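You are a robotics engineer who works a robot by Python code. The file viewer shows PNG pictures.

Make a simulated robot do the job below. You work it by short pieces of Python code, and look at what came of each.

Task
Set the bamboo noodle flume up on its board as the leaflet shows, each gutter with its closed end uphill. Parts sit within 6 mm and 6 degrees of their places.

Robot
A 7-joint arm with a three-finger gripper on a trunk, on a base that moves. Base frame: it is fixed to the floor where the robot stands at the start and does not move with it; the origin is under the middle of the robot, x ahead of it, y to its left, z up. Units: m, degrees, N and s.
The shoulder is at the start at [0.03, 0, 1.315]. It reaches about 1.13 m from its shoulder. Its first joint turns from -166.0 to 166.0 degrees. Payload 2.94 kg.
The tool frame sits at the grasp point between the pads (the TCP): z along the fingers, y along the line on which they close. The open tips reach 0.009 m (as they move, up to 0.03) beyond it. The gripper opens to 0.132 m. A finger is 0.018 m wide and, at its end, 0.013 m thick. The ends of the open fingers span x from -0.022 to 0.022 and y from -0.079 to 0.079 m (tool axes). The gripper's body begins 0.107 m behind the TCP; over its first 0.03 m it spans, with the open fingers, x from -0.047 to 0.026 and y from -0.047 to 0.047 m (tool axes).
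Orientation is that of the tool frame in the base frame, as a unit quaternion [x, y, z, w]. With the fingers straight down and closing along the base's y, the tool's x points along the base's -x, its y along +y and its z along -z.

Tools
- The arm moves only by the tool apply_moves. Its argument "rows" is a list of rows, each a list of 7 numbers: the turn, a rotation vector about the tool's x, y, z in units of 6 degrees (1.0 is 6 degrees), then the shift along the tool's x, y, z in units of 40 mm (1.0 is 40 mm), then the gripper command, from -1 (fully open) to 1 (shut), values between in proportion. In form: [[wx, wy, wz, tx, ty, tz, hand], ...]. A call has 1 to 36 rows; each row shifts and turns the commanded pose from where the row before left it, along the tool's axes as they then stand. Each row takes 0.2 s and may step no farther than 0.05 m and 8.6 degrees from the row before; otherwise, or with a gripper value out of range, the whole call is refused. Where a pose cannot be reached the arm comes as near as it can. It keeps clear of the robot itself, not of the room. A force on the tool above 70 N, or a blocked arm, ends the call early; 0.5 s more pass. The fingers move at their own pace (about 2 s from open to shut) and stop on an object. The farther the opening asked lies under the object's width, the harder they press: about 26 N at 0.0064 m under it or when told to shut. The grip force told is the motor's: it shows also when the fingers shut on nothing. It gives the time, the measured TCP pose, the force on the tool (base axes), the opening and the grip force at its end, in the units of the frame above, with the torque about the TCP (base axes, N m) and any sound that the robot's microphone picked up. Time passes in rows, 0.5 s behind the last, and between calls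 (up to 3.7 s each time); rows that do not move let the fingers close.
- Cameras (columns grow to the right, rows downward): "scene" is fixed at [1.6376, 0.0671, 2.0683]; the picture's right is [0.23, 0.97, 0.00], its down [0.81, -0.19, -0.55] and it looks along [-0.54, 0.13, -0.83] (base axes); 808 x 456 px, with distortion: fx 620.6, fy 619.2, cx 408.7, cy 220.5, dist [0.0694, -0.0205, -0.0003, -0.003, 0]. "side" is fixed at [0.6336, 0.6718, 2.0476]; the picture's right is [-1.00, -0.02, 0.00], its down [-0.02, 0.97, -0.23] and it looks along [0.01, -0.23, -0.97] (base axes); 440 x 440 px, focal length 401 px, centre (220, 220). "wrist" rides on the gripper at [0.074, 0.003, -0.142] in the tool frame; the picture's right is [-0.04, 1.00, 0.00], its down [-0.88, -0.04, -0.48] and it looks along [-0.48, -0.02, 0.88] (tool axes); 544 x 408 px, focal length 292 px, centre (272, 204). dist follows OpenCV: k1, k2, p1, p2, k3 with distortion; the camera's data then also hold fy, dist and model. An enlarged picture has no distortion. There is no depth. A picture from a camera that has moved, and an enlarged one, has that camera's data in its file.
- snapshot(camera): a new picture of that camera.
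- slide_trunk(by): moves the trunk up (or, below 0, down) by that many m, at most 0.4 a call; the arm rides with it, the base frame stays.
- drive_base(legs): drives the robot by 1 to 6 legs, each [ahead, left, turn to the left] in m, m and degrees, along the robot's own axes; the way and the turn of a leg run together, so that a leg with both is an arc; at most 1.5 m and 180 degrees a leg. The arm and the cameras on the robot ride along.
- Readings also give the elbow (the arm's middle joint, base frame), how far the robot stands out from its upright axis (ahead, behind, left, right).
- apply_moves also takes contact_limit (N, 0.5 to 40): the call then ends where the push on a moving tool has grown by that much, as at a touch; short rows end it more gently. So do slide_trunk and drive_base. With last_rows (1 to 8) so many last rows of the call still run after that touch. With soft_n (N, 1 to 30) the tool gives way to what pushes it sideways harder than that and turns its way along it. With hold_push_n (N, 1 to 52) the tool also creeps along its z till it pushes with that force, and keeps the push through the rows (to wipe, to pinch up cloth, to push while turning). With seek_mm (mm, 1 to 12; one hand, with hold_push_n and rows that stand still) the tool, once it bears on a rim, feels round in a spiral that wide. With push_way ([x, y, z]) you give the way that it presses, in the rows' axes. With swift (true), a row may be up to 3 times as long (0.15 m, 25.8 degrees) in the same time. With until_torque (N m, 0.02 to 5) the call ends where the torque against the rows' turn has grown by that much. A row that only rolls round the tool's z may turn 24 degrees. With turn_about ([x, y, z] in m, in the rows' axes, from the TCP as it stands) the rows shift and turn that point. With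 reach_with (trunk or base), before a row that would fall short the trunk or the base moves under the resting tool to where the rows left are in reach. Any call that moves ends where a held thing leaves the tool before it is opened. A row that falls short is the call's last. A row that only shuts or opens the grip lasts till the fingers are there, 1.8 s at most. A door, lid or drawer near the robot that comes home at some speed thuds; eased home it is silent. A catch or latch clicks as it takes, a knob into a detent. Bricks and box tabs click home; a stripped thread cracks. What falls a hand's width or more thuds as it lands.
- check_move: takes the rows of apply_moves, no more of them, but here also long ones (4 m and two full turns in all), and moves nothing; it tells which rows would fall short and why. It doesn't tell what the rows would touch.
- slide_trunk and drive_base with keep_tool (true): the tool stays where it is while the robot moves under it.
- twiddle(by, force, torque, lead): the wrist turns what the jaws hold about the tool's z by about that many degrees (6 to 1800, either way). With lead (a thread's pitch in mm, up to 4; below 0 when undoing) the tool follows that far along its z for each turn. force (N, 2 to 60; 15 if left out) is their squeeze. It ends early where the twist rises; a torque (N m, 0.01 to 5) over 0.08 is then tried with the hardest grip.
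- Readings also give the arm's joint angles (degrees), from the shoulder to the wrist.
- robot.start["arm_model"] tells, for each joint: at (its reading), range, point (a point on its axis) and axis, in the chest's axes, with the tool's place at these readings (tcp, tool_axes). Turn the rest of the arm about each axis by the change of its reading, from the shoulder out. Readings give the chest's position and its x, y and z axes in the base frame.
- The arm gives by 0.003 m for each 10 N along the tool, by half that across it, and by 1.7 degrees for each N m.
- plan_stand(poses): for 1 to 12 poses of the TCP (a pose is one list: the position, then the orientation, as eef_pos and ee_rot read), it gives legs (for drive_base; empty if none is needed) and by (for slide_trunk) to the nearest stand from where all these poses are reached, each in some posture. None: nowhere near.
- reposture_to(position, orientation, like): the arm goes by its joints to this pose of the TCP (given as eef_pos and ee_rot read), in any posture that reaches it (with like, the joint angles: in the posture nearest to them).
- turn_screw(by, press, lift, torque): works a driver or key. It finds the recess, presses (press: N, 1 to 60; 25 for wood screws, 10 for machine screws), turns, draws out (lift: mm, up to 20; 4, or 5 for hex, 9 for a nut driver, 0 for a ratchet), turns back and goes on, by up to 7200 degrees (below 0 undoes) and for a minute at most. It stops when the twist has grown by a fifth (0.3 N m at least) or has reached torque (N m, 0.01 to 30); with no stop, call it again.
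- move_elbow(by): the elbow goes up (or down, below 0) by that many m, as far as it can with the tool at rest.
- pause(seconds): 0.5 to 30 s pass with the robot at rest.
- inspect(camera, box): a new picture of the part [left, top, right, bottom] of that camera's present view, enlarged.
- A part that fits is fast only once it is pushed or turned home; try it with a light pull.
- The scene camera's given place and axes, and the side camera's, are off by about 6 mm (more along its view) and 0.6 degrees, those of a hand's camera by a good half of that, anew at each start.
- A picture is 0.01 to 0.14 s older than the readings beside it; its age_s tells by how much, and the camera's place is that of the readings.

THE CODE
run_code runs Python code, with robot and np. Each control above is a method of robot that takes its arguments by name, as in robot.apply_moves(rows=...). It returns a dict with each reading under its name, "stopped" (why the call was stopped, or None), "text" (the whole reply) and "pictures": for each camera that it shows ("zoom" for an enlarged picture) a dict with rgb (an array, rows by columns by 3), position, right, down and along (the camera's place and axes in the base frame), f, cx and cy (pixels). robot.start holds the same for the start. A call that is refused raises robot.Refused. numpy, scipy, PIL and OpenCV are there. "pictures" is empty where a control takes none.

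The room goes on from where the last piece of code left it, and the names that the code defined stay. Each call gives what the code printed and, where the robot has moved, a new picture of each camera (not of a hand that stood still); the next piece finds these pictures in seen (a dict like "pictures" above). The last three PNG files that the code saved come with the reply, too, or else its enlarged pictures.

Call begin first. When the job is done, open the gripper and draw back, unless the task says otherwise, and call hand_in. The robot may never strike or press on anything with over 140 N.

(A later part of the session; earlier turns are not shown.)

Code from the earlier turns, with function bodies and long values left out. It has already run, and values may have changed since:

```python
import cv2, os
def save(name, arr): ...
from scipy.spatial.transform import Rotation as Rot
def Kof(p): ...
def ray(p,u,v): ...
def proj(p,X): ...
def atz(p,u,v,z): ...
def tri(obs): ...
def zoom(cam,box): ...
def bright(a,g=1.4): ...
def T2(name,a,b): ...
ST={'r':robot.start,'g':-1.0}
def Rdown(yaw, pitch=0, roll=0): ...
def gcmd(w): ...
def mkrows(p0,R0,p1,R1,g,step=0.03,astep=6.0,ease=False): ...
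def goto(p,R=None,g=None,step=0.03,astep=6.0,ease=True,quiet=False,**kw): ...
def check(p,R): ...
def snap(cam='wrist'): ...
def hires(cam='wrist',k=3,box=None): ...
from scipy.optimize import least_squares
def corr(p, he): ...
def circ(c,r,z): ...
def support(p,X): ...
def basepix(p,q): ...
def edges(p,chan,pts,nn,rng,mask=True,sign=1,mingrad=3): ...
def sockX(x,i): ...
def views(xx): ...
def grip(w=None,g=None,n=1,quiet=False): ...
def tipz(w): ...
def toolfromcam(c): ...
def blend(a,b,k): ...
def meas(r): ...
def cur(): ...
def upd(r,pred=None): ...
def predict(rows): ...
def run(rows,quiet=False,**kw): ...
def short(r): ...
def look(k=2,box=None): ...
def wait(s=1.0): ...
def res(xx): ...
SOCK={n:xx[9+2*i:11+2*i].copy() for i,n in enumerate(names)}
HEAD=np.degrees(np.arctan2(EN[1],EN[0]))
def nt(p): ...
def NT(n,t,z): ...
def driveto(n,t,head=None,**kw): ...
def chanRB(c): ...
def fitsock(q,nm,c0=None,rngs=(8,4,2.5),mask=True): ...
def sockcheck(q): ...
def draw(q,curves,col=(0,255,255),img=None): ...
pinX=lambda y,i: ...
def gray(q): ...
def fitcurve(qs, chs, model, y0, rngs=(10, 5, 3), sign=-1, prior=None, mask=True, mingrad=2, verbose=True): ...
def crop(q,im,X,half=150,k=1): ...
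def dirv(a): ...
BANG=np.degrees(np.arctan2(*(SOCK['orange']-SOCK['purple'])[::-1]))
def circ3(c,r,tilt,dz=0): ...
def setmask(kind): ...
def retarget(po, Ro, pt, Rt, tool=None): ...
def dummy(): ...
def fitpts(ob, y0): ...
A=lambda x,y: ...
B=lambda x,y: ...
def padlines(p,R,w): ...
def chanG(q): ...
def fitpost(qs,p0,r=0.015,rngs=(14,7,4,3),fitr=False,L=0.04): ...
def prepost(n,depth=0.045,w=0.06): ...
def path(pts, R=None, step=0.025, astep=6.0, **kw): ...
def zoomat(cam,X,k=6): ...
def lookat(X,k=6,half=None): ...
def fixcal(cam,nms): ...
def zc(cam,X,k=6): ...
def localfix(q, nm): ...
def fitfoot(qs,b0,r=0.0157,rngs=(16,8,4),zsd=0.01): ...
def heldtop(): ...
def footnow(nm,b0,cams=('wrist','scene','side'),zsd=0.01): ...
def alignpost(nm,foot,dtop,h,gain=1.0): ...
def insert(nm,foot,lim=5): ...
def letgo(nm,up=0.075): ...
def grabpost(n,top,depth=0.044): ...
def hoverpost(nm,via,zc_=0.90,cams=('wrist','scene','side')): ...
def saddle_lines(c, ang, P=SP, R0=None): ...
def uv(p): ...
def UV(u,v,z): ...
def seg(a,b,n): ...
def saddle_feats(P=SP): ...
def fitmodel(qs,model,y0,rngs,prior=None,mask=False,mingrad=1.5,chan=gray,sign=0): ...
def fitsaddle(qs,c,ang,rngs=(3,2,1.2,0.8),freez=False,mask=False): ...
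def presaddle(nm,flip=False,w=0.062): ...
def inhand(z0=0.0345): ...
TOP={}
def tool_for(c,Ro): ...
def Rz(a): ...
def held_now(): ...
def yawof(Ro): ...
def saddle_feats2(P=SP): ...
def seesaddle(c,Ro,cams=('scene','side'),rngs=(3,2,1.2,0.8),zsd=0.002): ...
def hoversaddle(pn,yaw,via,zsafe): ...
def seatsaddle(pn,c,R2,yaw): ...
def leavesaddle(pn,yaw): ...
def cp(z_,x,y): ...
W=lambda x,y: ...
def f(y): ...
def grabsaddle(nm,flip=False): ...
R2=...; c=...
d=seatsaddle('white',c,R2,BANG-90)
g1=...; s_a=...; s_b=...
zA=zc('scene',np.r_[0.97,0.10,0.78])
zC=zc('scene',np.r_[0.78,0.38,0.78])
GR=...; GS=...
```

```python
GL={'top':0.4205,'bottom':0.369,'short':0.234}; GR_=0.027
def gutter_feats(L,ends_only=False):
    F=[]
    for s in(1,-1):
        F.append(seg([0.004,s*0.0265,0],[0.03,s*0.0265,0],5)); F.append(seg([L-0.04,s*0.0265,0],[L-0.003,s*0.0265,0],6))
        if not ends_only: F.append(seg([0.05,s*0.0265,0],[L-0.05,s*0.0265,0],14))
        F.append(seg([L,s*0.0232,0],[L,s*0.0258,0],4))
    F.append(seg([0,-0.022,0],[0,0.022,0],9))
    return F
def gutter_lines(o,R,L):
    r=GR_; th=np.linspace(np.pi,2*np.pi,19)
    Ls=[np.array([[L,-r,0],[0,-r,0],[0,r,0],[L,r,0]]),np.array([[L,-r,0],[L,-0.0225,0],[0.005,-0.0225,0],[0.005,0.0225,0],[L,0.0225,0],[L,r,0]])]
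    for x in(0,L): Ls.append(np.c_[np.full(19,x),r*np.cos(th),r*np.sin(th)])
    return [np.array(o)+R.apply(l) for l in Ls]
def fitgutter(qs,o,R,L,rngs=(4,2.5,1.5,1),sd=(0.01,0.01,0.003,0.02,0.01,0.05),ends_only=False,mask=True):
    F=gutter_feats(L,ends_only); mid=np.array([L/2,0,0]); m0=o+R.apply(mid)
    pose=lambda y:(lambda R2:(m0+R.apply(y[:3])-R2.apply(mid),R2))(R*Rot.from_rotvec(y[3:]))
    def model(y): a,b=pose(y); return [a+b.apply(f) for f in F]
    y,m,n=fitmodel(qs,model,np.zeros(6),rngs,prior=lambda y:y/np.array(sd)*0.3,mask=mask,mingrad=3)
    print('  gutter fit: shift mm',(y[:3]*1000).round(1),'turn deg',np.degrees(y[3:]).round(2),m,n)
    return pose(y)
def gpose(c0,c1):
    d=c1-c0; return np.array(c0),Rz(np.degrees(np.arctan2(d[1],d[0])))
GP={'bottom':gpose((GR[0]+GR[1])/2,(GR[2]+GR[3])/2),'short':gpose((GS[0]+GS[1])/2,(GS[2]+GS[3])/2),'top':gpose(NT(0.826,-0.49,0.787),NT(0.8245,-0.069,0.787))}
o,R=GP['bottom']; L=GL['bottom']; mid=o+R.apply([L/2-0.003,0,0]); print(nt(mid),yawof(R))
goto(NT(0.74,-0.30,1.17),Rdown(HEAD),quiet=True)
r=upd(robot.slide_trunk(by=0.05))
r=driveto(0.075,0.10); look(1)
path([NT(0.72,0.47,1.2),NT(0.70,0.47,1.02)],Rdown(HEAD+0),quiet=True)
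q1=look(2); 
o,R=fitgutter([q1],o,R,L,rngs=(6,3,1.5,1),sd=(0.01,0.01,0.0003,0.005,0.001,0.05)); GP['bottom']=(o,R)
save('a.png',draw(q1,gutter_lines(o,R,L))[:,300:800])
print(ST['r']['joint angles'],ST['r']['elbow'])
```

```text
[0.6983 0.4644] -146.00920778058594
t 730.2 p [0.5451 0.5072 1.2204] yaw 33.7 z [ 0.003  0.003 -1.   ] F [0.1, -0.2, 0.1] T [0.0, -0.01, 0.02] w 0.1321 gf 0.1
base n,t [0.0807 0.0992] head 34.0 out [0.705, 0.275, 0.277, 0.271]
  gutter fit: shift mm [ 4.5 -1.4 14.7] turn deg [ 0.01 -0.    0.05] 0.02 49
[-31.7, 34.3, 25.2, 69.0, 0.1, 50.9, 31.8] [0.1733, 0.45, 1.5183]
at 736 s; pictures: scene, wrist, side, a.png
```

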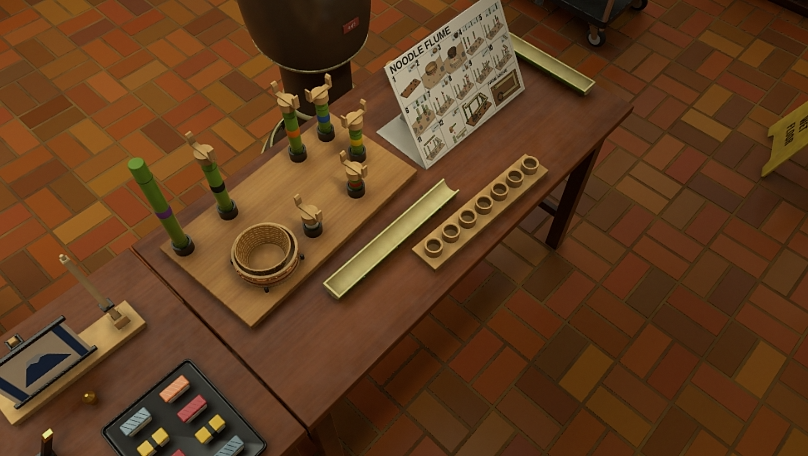

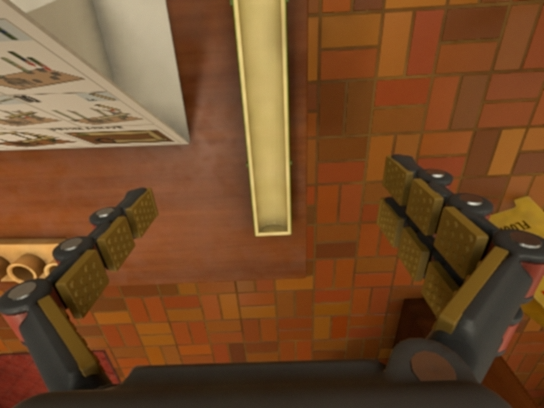

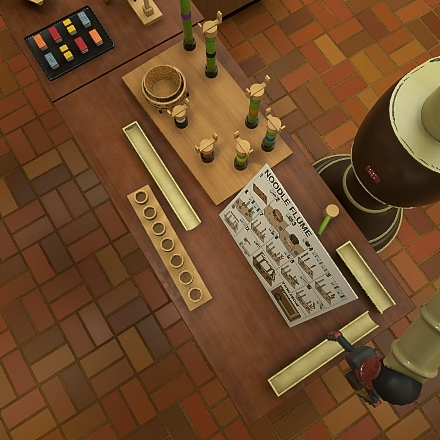

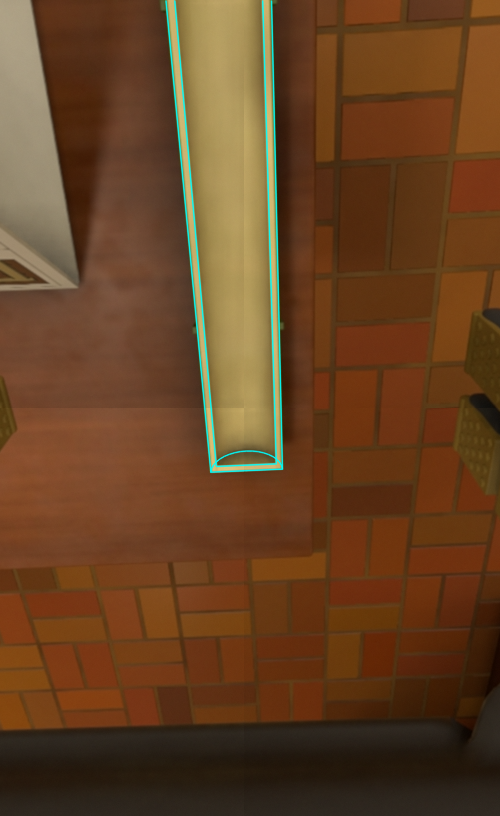

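```python
def fitmodel(qs,model,y0,rngs,prior=None,mask=False,mingrad=1.5,chan=gray,sign=0):
    y=np.array(y0,float); chs=[chan(q) for q in qs]
    for rng in rngs:
        ob=[]; M=model(y)
        for j,(q,ch) in enumerate(zip(qs,chs)):
            for i,X in enumerate(M):
                dep=(X.mean(0)-q['position'])@q['along']
                if ((X-q['position'])@q['along']).min()<0.04: continue
                pxmm=q['f']/dep/1000
                a=proj(q,X)-0.5; t=np.gradient(a,axis=0); n=np.c_[t[:,1],-t[:,0]]; n/=np.linalg.norm(n,axis=1)[:,None]+1e-9
                e,ok=edges(q,ch,a,n,max(2,rng*pxmm),mask and q.get('tcp') is not None,sign,mingrad)
                if ok.any(): ob.append((j,i,e,n,ok,pxmm))
        def raw(y):
            M=model(y); return np.concatenate([((((proj(qs[j],M[i])-0.5)-e)*n).sum(1)/k)[ok] for j,i,e,n,ok,k in ob])
        fs=max(0.3,rng/5)
        def rs(y):
            r=raw(y); r=np.sign(r)*fs*np.sqrt(np.log1p((r/fs)**2))
            return np.r_[r,prior(y)] if prior else r
        s=least_squares(rs,y,x_scale=.001); y=s.x
    r=raw(y); return y,round(float(np.median(abs(r))),2),len(r)
def gutter_feats(L,ends_only=False,hw=None):
    hw=HW if hw is None else hw; F=[]
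    for s in(1,-1):
        F.append(seg([0.004,s*hw,0],[0.03,s*hw,0],5)); F.append(seg([L-0.04,s*hw,0],[L-0.003,s*hw,0],6))
        if not ends_only:
            for a in np.arange(0.05,L-0.08,0.06): F.append(seg([a,s*hw,0],[a+0.04,s*hw,0],3))
        F.append(seg([L,s*(hw-0.0033),0],[L,s*(hw-0.0007),0],4))
    F.append(seg([0,-0.022,0],[0,0.022,0],9))
    return F
# the front gutter is seen by all three cameras
o,R=GP['top']; L=GL['top']
zs_=[g1,zA,zC,zc('side',o),zc('side',o+R.apply([L,0,0]))]
def model(y): return [y[:3]+Rz(np.degrees(y[3])).apply(f) for f in gutter_feats(y[4],hw=y[5])]
y,m,n=fitmodel(zs_,model,np.r_[o,np.radians(yawof(R)),L,0.0268],(3,2,1.2,0.8),mask=True,mingrad=3); print(y,m,n,nt(y),np.degrees(y[3]))
ot,Rt=y[:3],Rz(np.degrees(y[3]))
save('a.png',np.hstack([crop(q,draw(q,gutter_lines(ot,Rt,y[4])),X,110,1.7) for q,X in ((zA,ot),(zC,ot+Rt.apply([L,0,0])),(zs_[3],ot),(zs_[4],ot+Rt.apply([L,0,0])))]))
```

```text
[0.9584 0.0495 0.79   2.1636 0.4189 0.0269] 0.11 159 [ 0.825  -0.4902] 123.96552052746654
at 736 s; pictures: a.png
```

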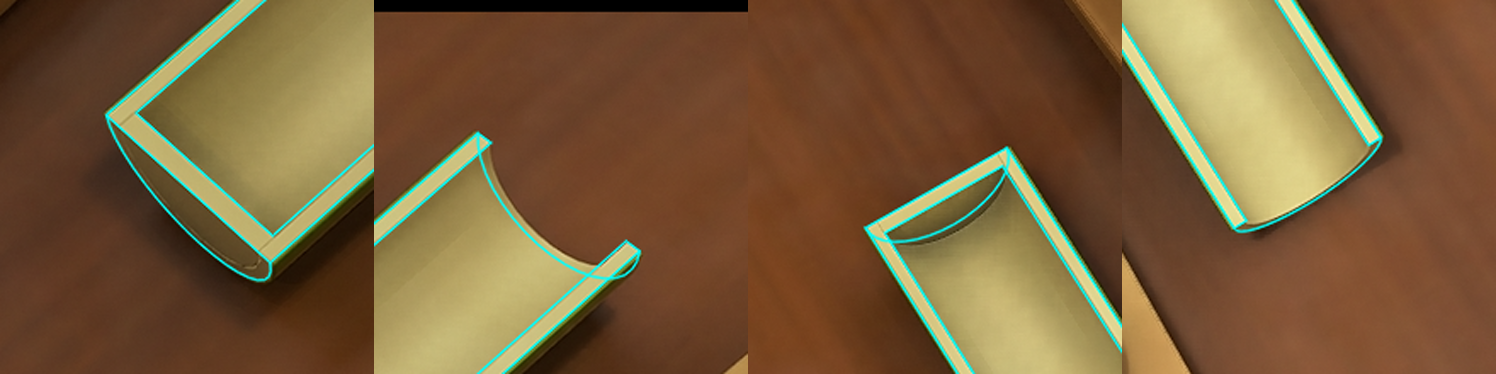

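```python
HW=0.0269; GH=0.030; GL={'top':0.419,'bottom':0.368,'short':0.2335}; GP['top']=(ot,Rt)
SDT=(0.01,0.01,0.0001,0.002,0.0003,0.05)
o,R=gpose((GR[0]+GR[1])/2,(GR[2]+GR[3])/2); o[2]=0.790; L=GL['bottom']
o,R=fitgutter([q1],o,R,L,rngs=(6,3,1.5,1),sd=SDT); GP['bottom']=(o,R)
def pregutter(nm,yawoff,w=0.074):
    o,R=GP[nm]; L=GL[nm]; m=o+R.apply([L/2-0.003,0,0]); yaw=yawof(R)+yawoff
    goto(np.r_[m[:2],0.87],Rdown(yaw),g=gcmd(w),step=0.02,quiet=True)
    setmask(w); q=look(2,[136,0,408,408])
    o,R=fitgutter([q],o,R,L,rngs=(4,2,1.2),sd=(0.002,)+SDT[1:]); GP[nm]=(o,R)
    save('a.png',draw(q,gutter_lines(o,R,L)+padlines(*cur(),w))); print(ST['r']['joint angles'],ST['r']['elbow'])
pregutter('bottom',180)
```

```text
gutter fit: shift mm [-3.7 -0.6  0. ] turn deg [0.01 0.   0.04] 0.1 37
  gutter fit: shift mm [ 2.5 -0.6  0. ] turn deg [ 0.01  0.   -0.01] 0.1 43
[-31.2, 46.4, 28.8, 64.0, 0.1, 40.7, 31.4] [0.1972, 0.4974, 1.4297]
at 739 s; pictures: scene, wrist, side, a.png
```

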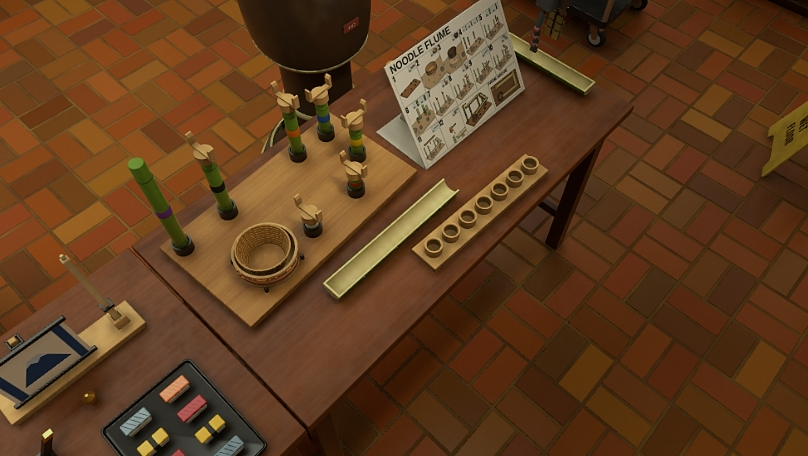

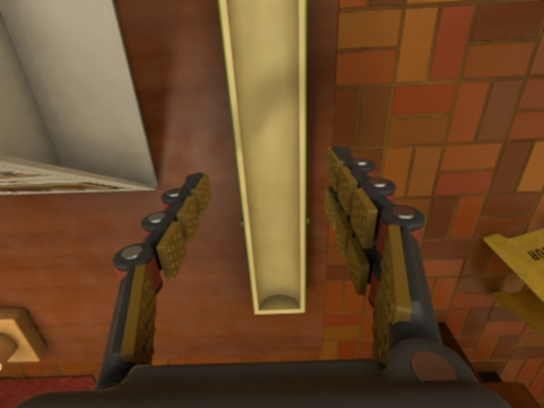

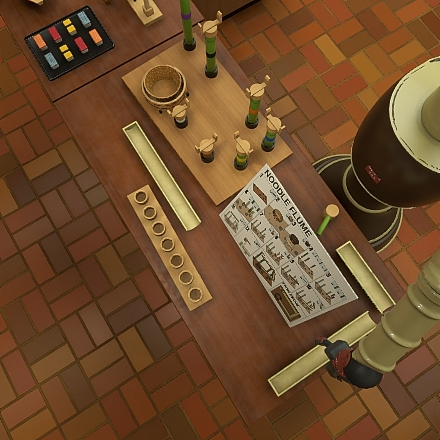

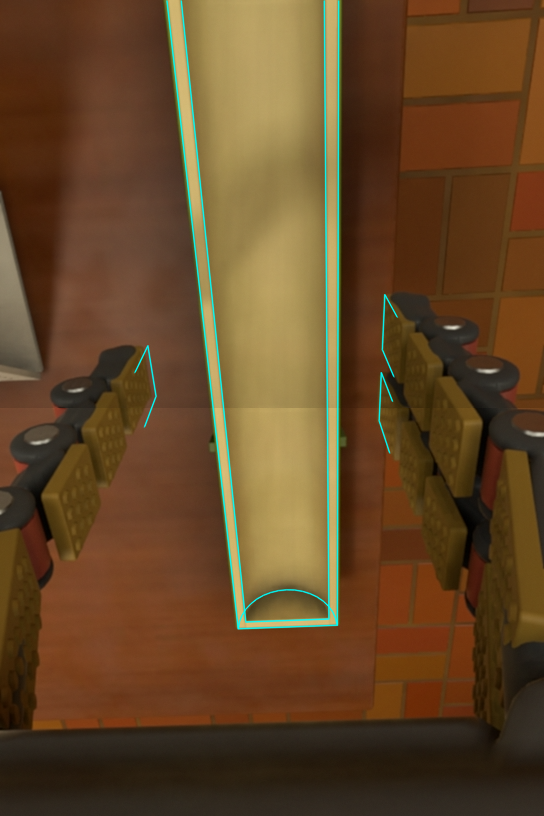

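```python
def grabgutter(nm,yawoff):
    o,R=GP[nm]; L=GL[nm]; m=o+R.apply([L/2-0.003,0,0]); Rg=Rdown(yawof(R)+yawoff); pg=np.r_[m[:2],0.804]
    r=goto(pg,Rg,step=0.008,contact_limit=4,quiet=True)
    if r['stopped']: return False
    look(1); goto(pg,Rg,ease=False,quiet=True); look(1)
    grip(0.059,n=1,quiet=True); r=grip(0.0488,n=3); look(1)
    p,Rr=cur(); ST['held']=(Rr.inv().apply(o-p),Rr.inv()*R)
    goto(p+[0,0,0.012],Rr,step=0.003,quiet=True); r=goto(p+[0,0,0.05],Rr,step=0.01); short(wait(1))
    return 0.05<r['grip_width']<0.057
def gutterinhand(nm):
    setmask(0.054); q=look(2,[136,0,408,408]); p,Rr=toolfromcam(q['raw']); hp,hR=ST['held']
    o,R=p+Rr.apply(hp),Rr*hR
    o,R=fitgutter([q],o,R,GL[nm],rngs=(3,2,1.2),sd=(0.001,0.003,0.002,0.01,0.01,0.02))
    ST['held']=(Rr.inv().apply(o-p),Rr.inv()*R)
    save('a.png',draw(q,[l for l in gutter_lines(o,R,GL[nm])]))
if grabgutter('bottom',180): gutterinhand('bottom')
```

```text
t 745.1 p [0.3248 0.7752 0.8037] yaw 33.8 z [ 0.  0. -1.] F [0.1, 0.9, 0.4] T [-0.03, -0.02, 0.01] w 0.0568 gf 25.7
   | mean force: [-0.02, 0.18, 0.3]
t 748.4 p [0.3246 0.7741 0.8547] yaw 33.8 z [ 0.  0. -1.] F [-0.3, 0.1, -0.7] T [0.0, -0.01, -0.01] w 0.0568 gf 24.9
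t 749.4 p [0.3245 0.7742 0.8543] yaw 33.8 z [ 0.  0. -1.] F [-0.6, 0.1, -2.1] T [-0.02, 0.02, 0.0] w 0.0568 gf 25.4
   | mean force: [-0.01, -0.18, -0.94]
  gutter fit: shift mm [0.  1.2 0.1] turn deg [ 0.    0.14 -0.25] 0.01 24
at 749 s; pictures: scene, wrist, side, a.png
```

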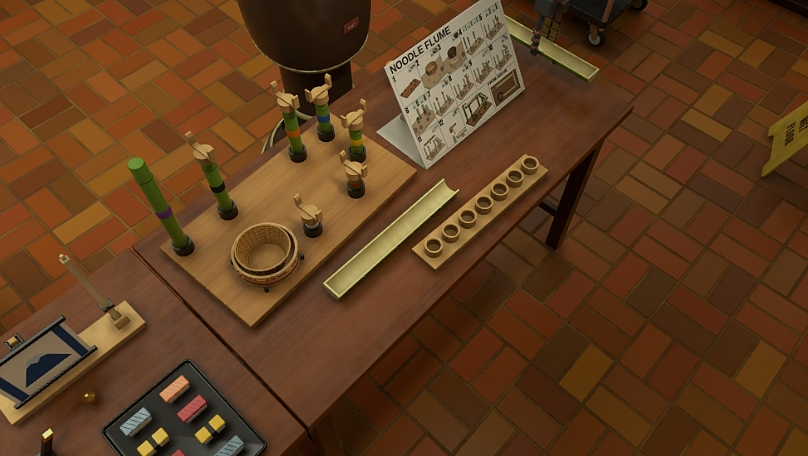

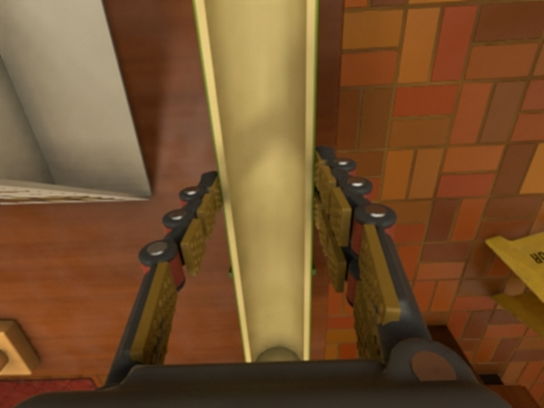

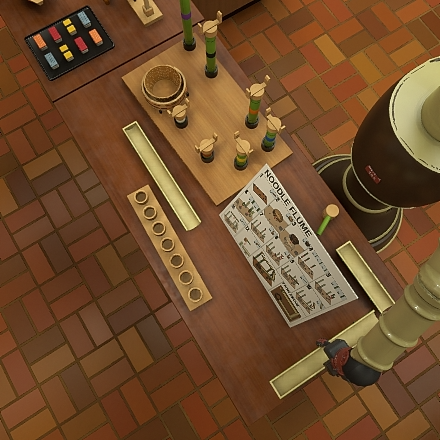

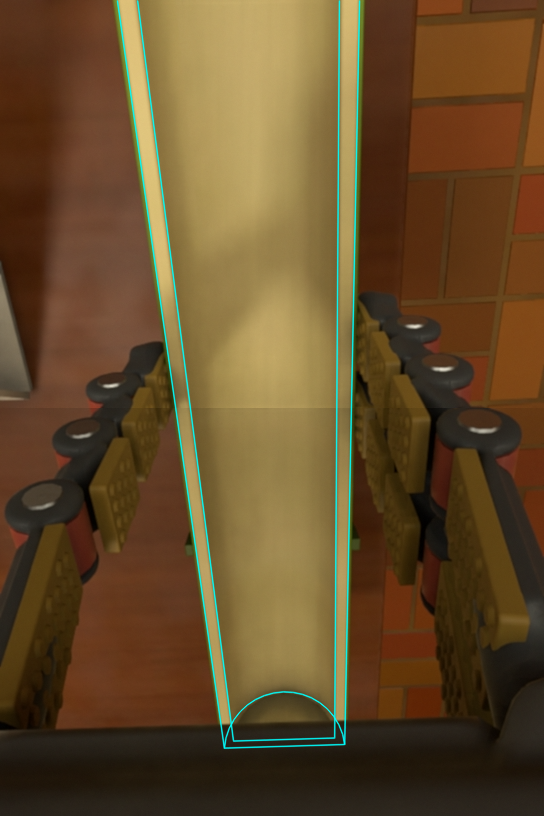

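```python
def gtarget(nm):
    up,dn,s_closed={'bottom':('red','white',0.1290),'short':('blue','yellow',0.0490),'top':('black','orange',0.0892)}[nm]
    A=np.r_[SOCK[up],TOP[up][2]]; B=np.r_[SOCK[dn],TOP[dn][2]]
    d=(B-A); h=np.linalg.norm(d[:2]); sl=np.arctan2(-d[2],h); e=np.r_[d[:2]/h,0]
    z=A[2]+0.008+0.007*np.tan(sl)+GH/np.cos(sl)+s_closed*np.tan(sl)
    o=np.r_[A[:2],z]-e*s_closed
    return o,Rz(np.degrees(np.arctan2(e[1],e[0])))*Rot.from_euler('y',sl)
for nm in GL:
    o,R=gtarget(nm); print(nm,(uv(o)*1000).round(1),o[2].round(4),(uv(o+R.apply([GL[nm],0,0]))*1000).round(1))
def seegutter(nm,cams=('scene','side'),rngs=(4,2.5,1.5,1),pose=None,wrist=True):
    o,R=pose or held_now(); L=GL[nm]; qs=[];pts=[]
    for k in cams:
        for X in (o+R.apply([0.03,0,0]),o+R.apply([L-0.03,0,0])): qs.append(zc(k,X)); pts.append(X)
    o2,R2=fitgutter(qs,o,R,L,rngs=rngs,sd=(0.003,0.003,0.002,0.02,0.01,0.01),mask=False)
    ot,Rt=gtarget(nm)
    print('  ends vs place (along, across, up) mm',(Rt.inv().apply(o2-ot)*1000).round(1),(Rt.inv().apply(o2+R2.apply([L,0,0])-ot-Rt.apply([L,0,0]))*1000).round(1),'turn',np.degrees((Rt.inv()*R2).as_rotvec()).round(2))
    save('a.png',np.hstack([crop(q,draw(q,gutter_lines(o2,R2,L)),X,200) for q,X in zip(qs,pts)]))
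    return o2,R2
ot,Rt=gtarget('bottom'); p1,R1=tool_for(ot+[0,0,0.045],Rt); print(p1,nt(p1),R1.as_matrix().round(3))
p=cur()[0]
path([np.r_[p[:2],1.14],(NT(0.78,0.25,1.15),Rdown(80)),(NT(0.76,-0.05,1.15),Rdown(BANG)),(np.r_[p1[:2],1.14],Rdown(BANG)),(p1+[0,0,0.04],R1)],step=0.02,astep=4,quiet=True); look(1)
goto(p1,R1,step=0.01); look(1)
o2,R2=seegutter('bottom')
```

```text
top [45.4  0.1] 1.0599 [462.2  -0. ]
bottom [515.  194.7] 0.9266 [149.  194.8]
short [472. -43.] 0.984 [472.  189.2]
[0.7198 0.1137 0.9672] [ 0.6621 -0.3046] [[ 0.602 -0.796 -0.062]
 [-0.792 -0.605  0.081]
 [-0.102  0.    -0.995]]
t 769.1 p [0.7192 0.1144 0.9672] yaw 127.3 z [-0.065  0.081 -0.995] F [-0.4, 0.3, 0.0] T [-0.02, -0.01, 0.03] w 0.0563 gf 24.5
  gutter fit: shift mm [-0.7 -1.   0.6] turn deg [-4.82 -0.4   0.08] 0.13 101
  ends vs place (along, across, up) mm [-5.3 -1.9 44.6] [-5.3 -0.9 46.6] turn [-4.89 -0.32  0.15]
at 769 s; pictures: scene, wrist, side, a.png
```

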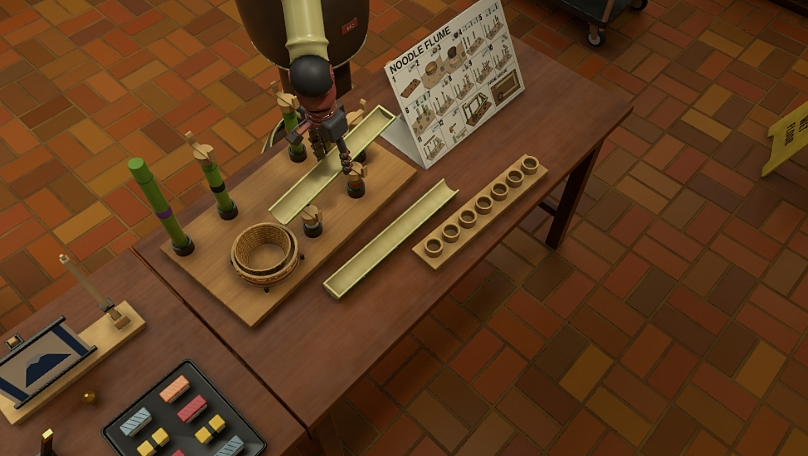

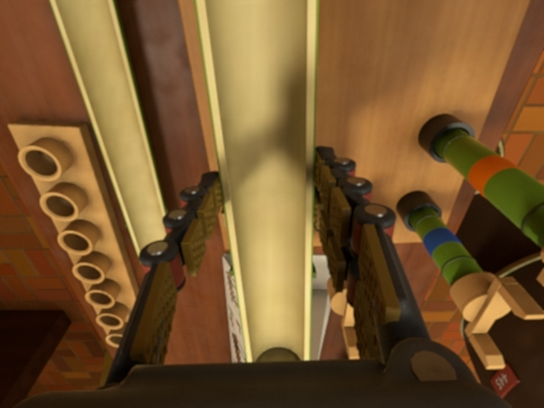

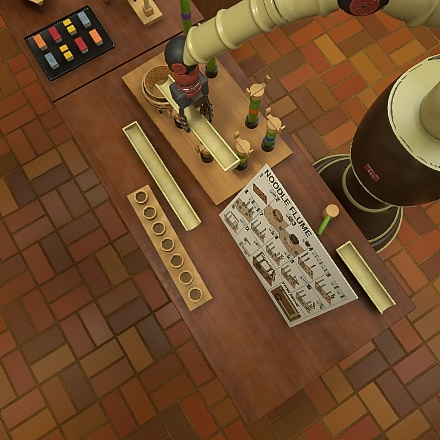

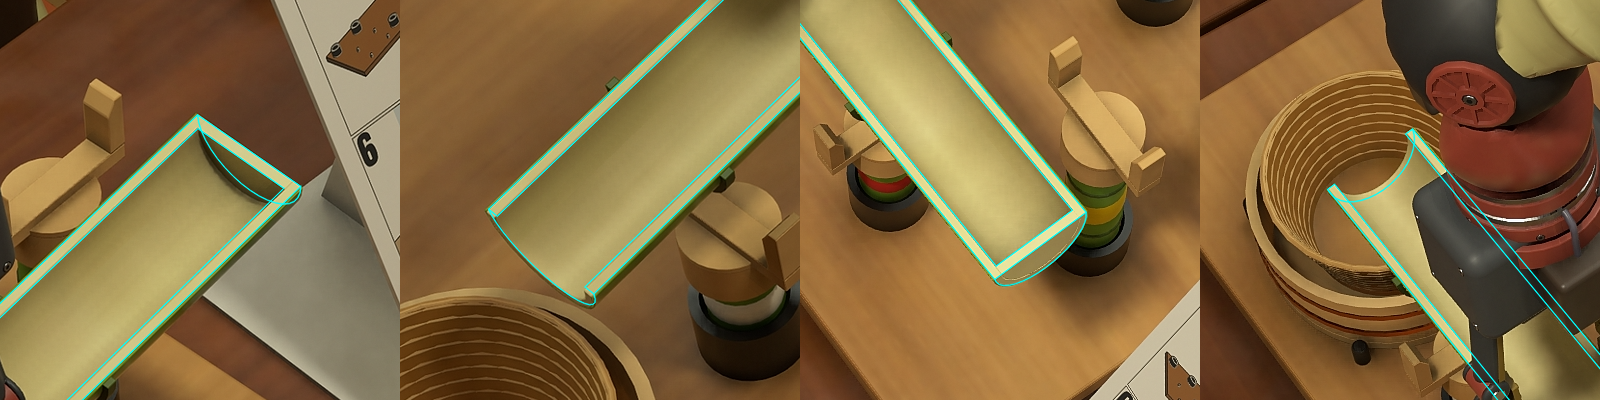

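```python
def sethold(o,R):
    p,Rr=cur(); ST['held']=(Rr.inv().apply(o-p),Rr.inv()*R)
sethold(o2,R2)
p1,R1=tool_for(ot+[0,0,0.04],Rt); goto(p1,R1,step=0.004,astep=1.0,quiet=True)
p1,R1=tool_for(ot+[0,0,0.022],Rt); r=goto(p1,R1,step=0.003,ease=False,contact_limit=3); look(1)
o2,R2=seegutter('bottom')
```

```text
t 772.7 p [0.7203 0.1136 0.9427] yaw 126.9 z [-0.002  0.139 -0.99 ] F [-0.7, -0.8, -1.4] T [0.01, -0.01, -0.01] w 0.0563 gf 24.8
  gutter fit: shift mm [-0.4  0.6  1. ] turn deg [-0.33  0.06  0.1 ] 0.1 97
  ends vs place (along, across, up) mm [-2.4 -0.5 23.3] [-2.4  1.3 22. ] turn [-0.41  0.19  0.28]
at 773 s; pictures: scene, wrist, side, a.png
```

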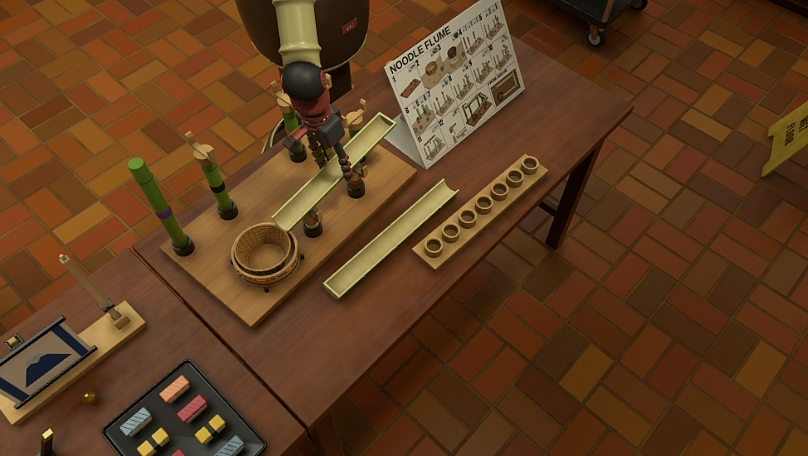

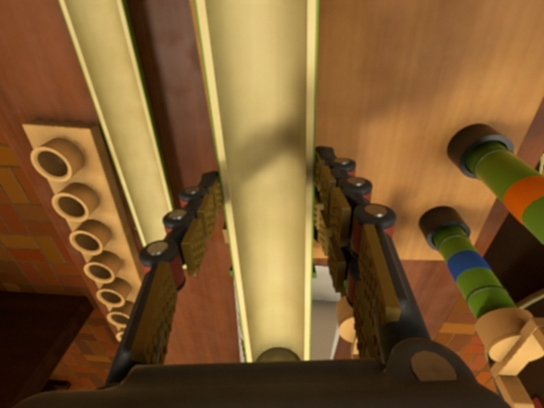

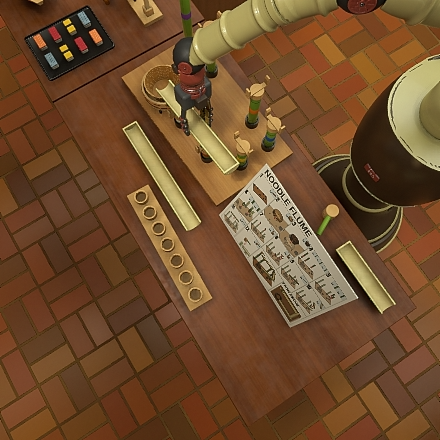

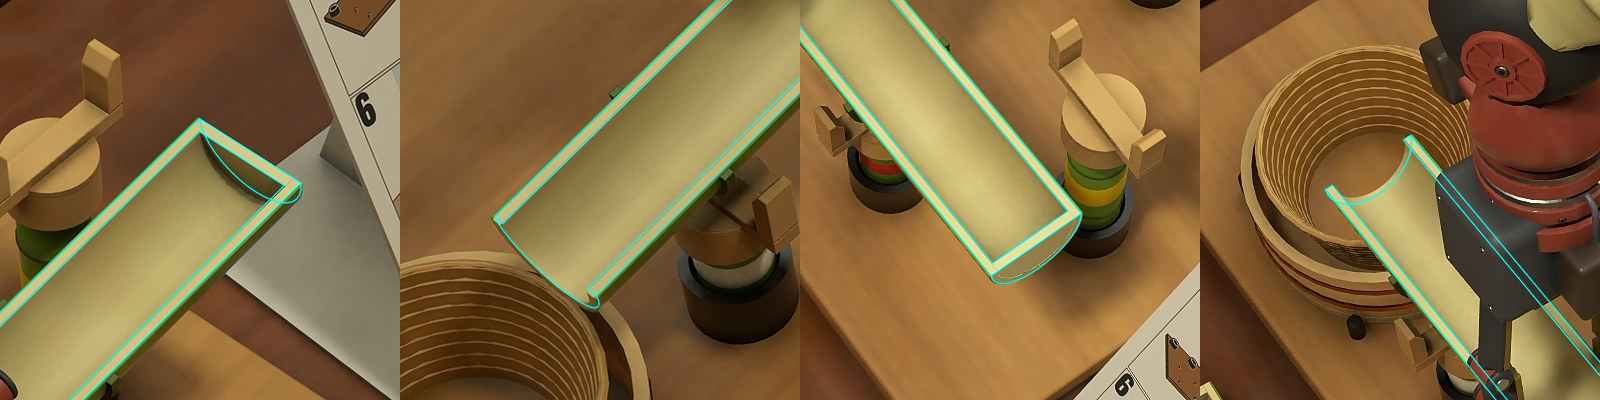

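```python
sethold(o2,R2)
p1,R1=tool_for(ot+[0,0,0.016],Rt); r=goto(p1,R1,step=0.002,ease=False,contact_limit=3,quiet=True)
if not r['stopped']:
    r=goto(p1-[0,0,0.022],R1,step=0.0015,ease=False,contact_limit=3)
look(1); o2,R2=seegutter('bottom'); short(wait(1))
```

```text
t 777.4 p [0.7197 0.1133 0.9198] yaw 126.3 z [ 0.005  0.138 -0.99 ] F [0.2, -0.3, 0.6] T [-0.03, -0.05, -0.03] w 0.0563 gf 24.6
   | stopped in row 14: the force on the tool changed by as much as was asked; the commanded pose now lies on the row's line, as far along as the tool got
  gutter fit: shift mm [ 0.7 -0.2 -0.4] turn deg [-0.13 -0.15 -0.09] 0.11 99
  ends vs place (along, across, up) mm [ 1.3  0.1 -1.5] [ 1.3 -1.5 -0. ] turn [-0.27 -0.23 -0.25]
t 778.4 p [0.7197 0.1133 0.9198] yaw 126.3 z [ 0.005  0.138 -0.99 ] F [0.6, 0.4, -0.9] T [-0.08, -0.1, 0.0] w 0.0563 gf 24.4
   | mean force: [-0.24, -0.03, 0.57]
at 778 s; pictures: scene, wrist, side, a.png
```

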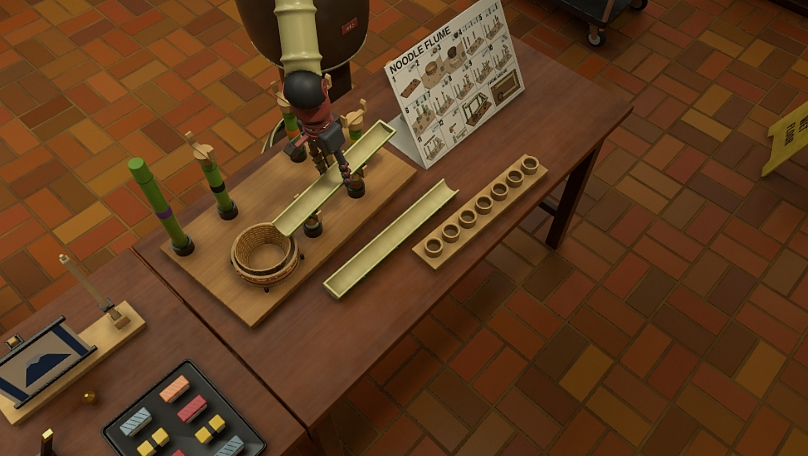

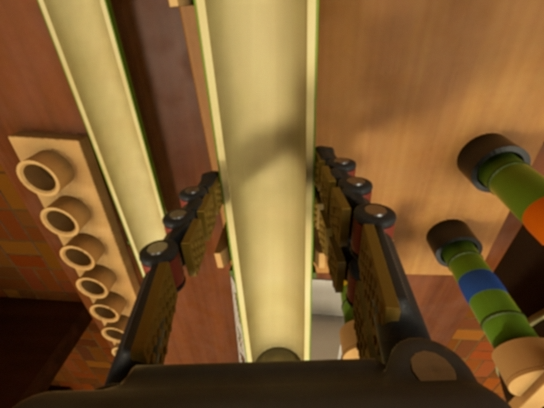

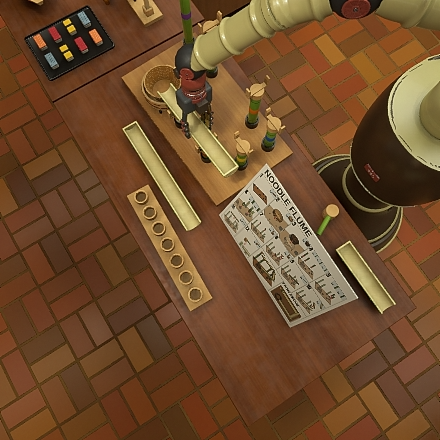

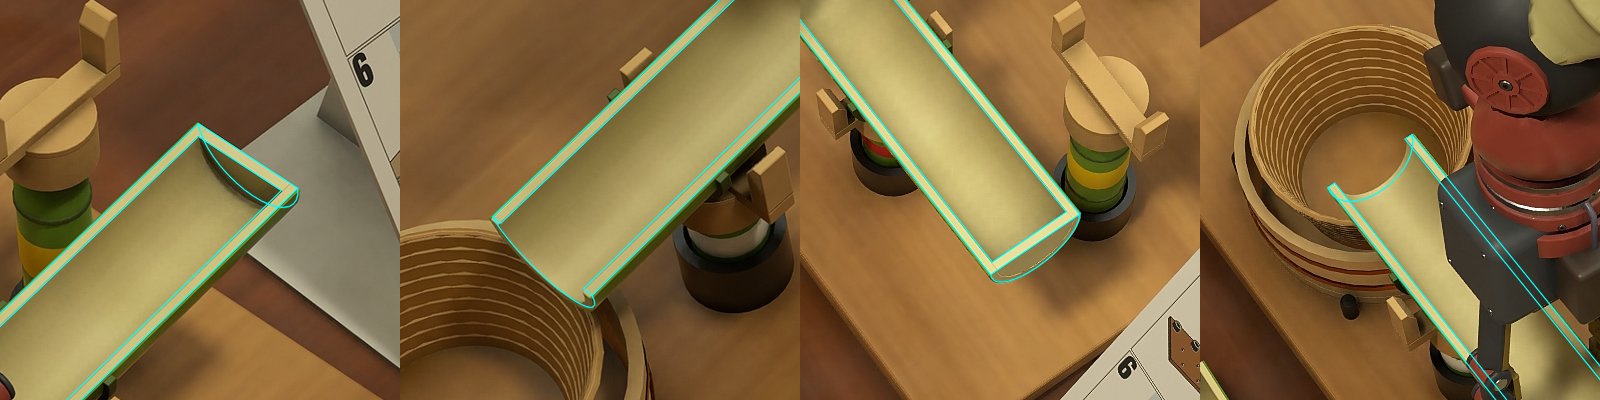

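```python
FINAL={}
def leavegutter(nm,pose,up=0.10):
    p,R=cur(); grip(0.061,n=1,quiet=True); grip(0.074,n=1,quiet=True)
    goto(p+R.apply([0,0,-0.04]),R,step=0.005,quiet=True); goto(cur()[0]+[0,0,up],R,step=0.015,quiet=True)
leavegutter('bottom',(o2,R2))
path([(NT(0.62,-0.2,1.2),Rdown(BANG)),(NT(0.47,0.25,1.2),Rdown(HEAD+90))],quiet=True)
FINAL['bottom']=seegutter('bottom',pose=(o2,R2))
```

```text
gutter fit: shift mm [-0.1 -0.3 -0.1] turn deg [ 0.31  0.05 -0.05] 0.09 103
  ends vs place (along, across, up) mm [ 1.3 -0.  -1.4] [ 1.2 -2.  -0.3] turn [ 0.04 -0.18 -0.3 ]
at 793 s; pictures: scene, wrist, side, a.png
```

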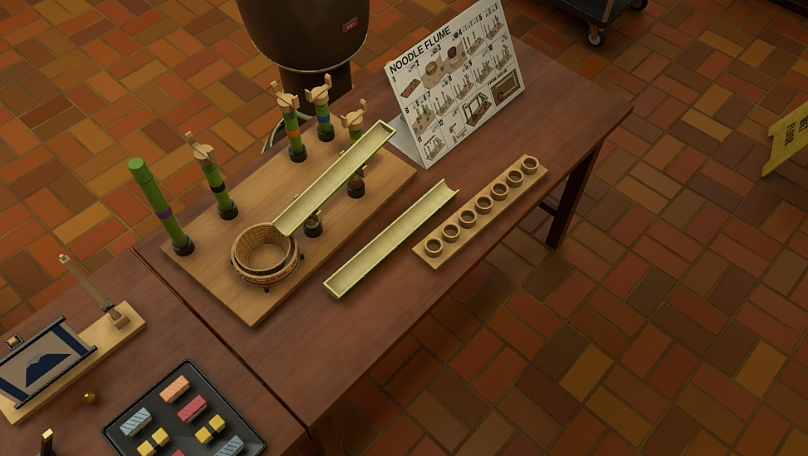

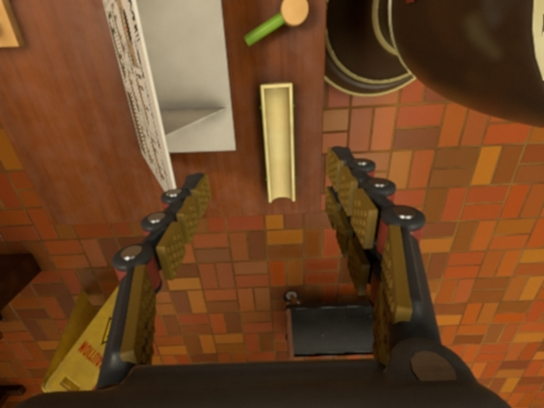

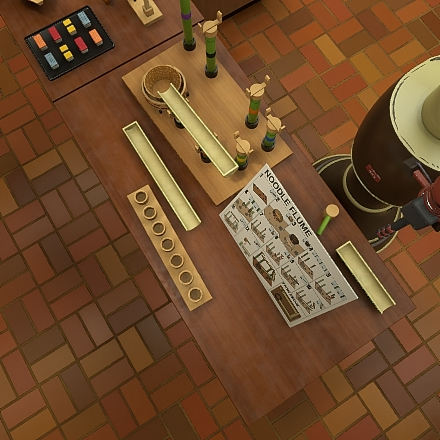

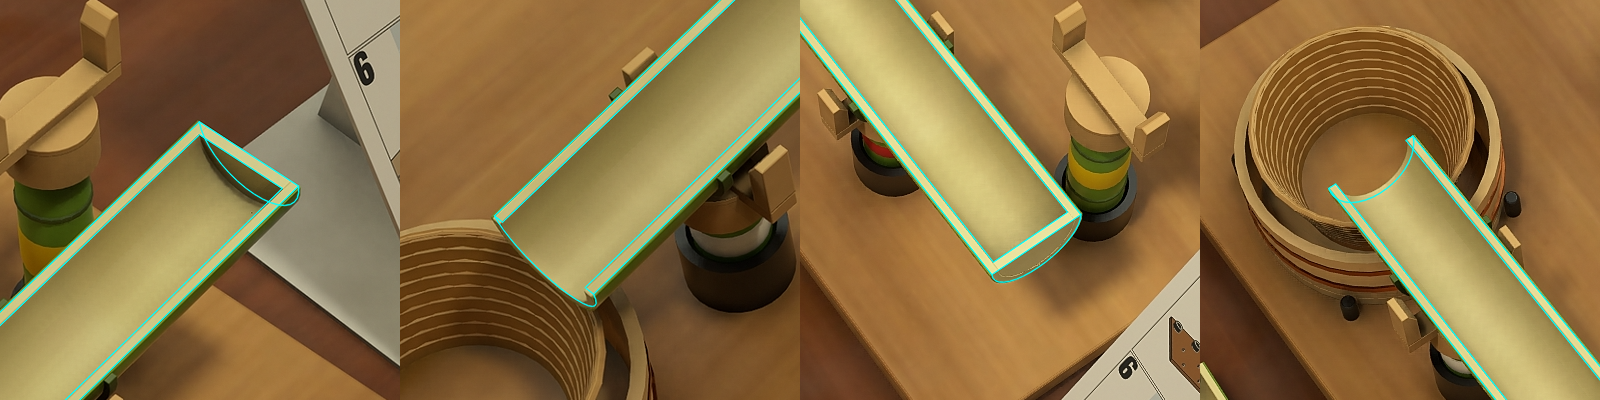

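```python
o,R=gpose((GS[0]+GS[1])/2,(GS[2]+GS[3])/2); o[2]=0.790
goto(NT(0.455,0.33,1.0),Rdown(yawof(R)),step=0.02,quiet=True)
setmask(0.074); q1=look(2,[136,0,408,408])
o,R=fitgutter([q1],o,R,GL['short'],rngs=(6,3,1.5,1),sd=SDT); GP['short']=(o,R); print(yawof(R))
pregutter('short',0)
```

```text
gutter fit: shift mm [ 0.6 -1.7  0. ] turn deg [ 0.01 -0.   -0.26] 0.19 37
123.96780480198863
  gutter fit: shift mm [1.5 0.2 0. ] turn deg [-0.02 -0.    0.35] 0.09 33
[-35.1, 14.7, 50.5, 100.0, -0.4, 14.3, -54.5] [0.1337, 0.4027, 1.5301]
at 799 s; pictures: scene, wrist, side, a.png
```

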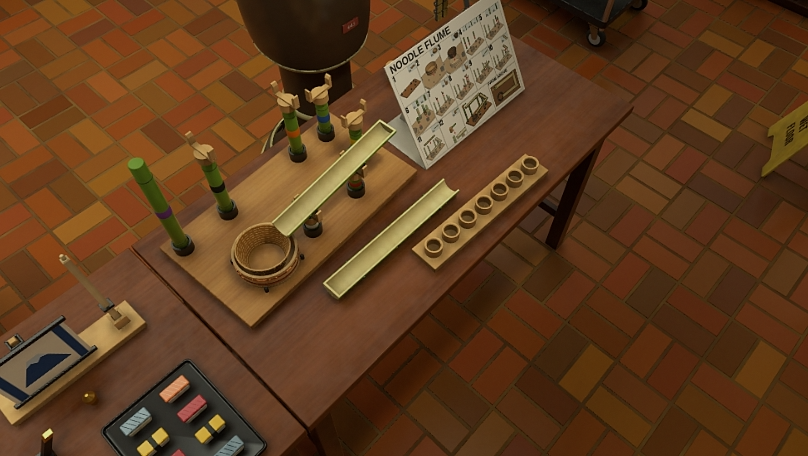

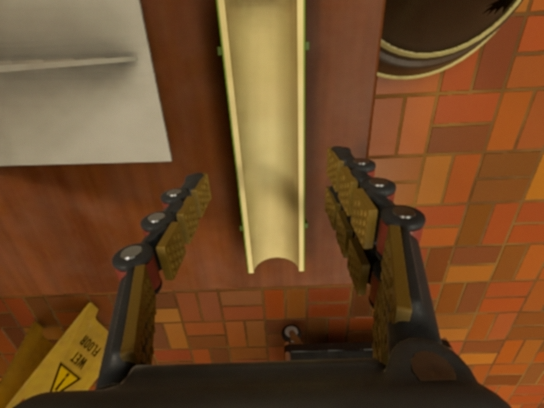

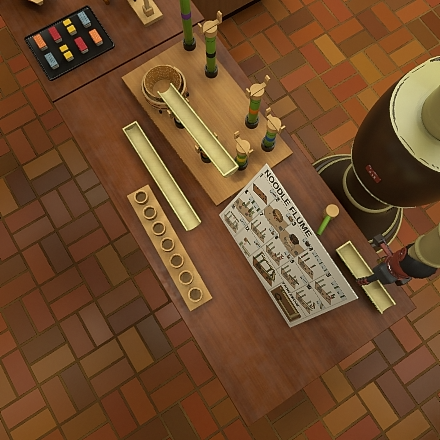

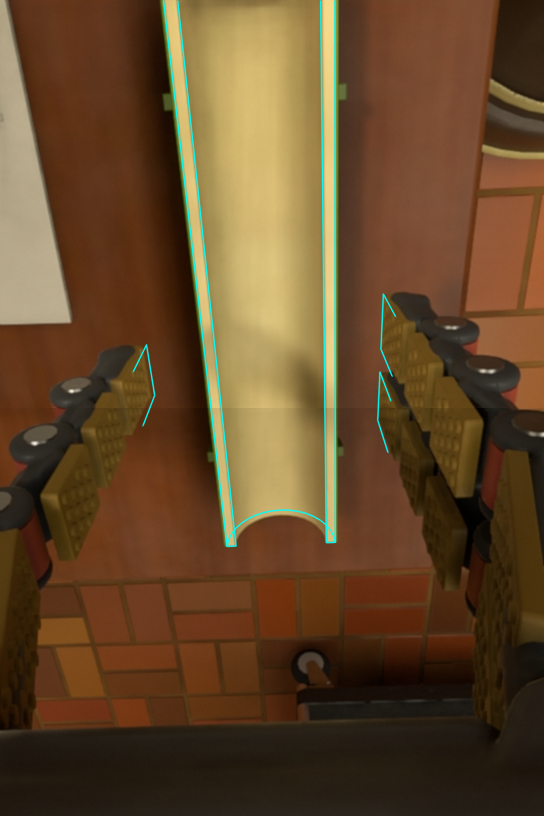

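```python
def grabgutter(nm,yawoff):
    o,R=GP[nm]; L=GL[nm]; m=o+R.apply([L/2-0.003,0,0]); Rg=Rdown(yawof(R)+yawoff); pg=np.r_[m[:2],0.804]
    r=goto(pg,Rg,step=0.008,contact_limit=4,quiet=True)
    if r['stopped']: return False
    look(1); goto(pg,Rg,ease=False,quiet=True); look(1)
    grip(0.062,n=1,quiet=True); r=grip(0.052,n=3); look(1)
    p,Rr=cur(); ST['held']=(Rr.inv().apply(o-p),Rr.inv()*R)
    goto(p+[0,0,0.012],Rr,step=0.003,quiet=True); r=goto(p+[0,0,0.05],Rr,step=0.01); short(wait(1))
    return 0.054<r['grip_width']<0.059
if grabgutter('short',0):
    gutterinhand('short')
    ot,Rt=gtarget('short'); p1,R1=tool_for(ot+[0,0,0.045],Rt); print(nt(p1),p1[2],R1.as_matrix()[:,2].round(3))
    p=cur()[0]
    path([np.r_[p[:2],1.14],(NT(0.55,0.15,1.15),Rdown(100)),(NT(0.55,-0.08,1.15),Rdown(BANG-90)),(np.r_[p1[:2],1.14],Rdown(BANG-90)),(p1+[0,0,0.04],R1)],step=0.02,astep=4,quiet=True); look(1)
    goto(p1,R1,step=0.01); look(1)
    o2,R2=seegutter('short')
```

```text
t 804.6 p [0.1868 0.543  0.805 ] yaw 124.3 z [ 0. -0. -1.] F [-0.8, -0.4, 1.1] T [-0.04, -0.02, -0.01] w 0.0569 gf 14.9
   | mean force: [0.04, 0.02, 0.0]
t 808.2 p [0.1869 0.5434 0.8538] yaw 124.3 z [-0.003 -0.005 -1.   ] F [0.3, 0.0, -0.8] T [0.0, 0.0, 0.02] w 0.0569 gf 14.4
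t 809.2 p [0.1868 0.5432 0.8537] yaw 124.3 z [-0.003 -0.005 -1.   ] F [-0.4, -0.7, -0.6] T [-0.01, 0.01, -0.03] w 0.0569 gf 15.0
   | mean force: [0.17, 0.0, -0.47]
  gutter fit: shift mm [0.2 0.7 1. ] turn deg [0.03 0.37 0.07] 0.07 32
[ 0.5312 -0.1726] 1.0295412480531898 [-0.079 -0.06  -0.995]
t 825.9 p [0.5377 0.1511 1.0298] yaw 37.1 z [-0.082 -0.057 -0.995] F [-0.2, -0.3, -0.1] T [0.0, 0.01, 0.02] w 0.0569 gf 15.1
  gutter fit: shift mm [-0.2 -0.9 -1.3] turn deg [ 0.24 -0.14 -0.14] 0.11 108
  ends vs place (along, across, up) mm [-5.3  0.5 43.3] [-5.3  0.3 43.7] turn [ 0.45 -0.12 -0.06]
at 826 s; pictures: scene, wrist, side, a.png
```

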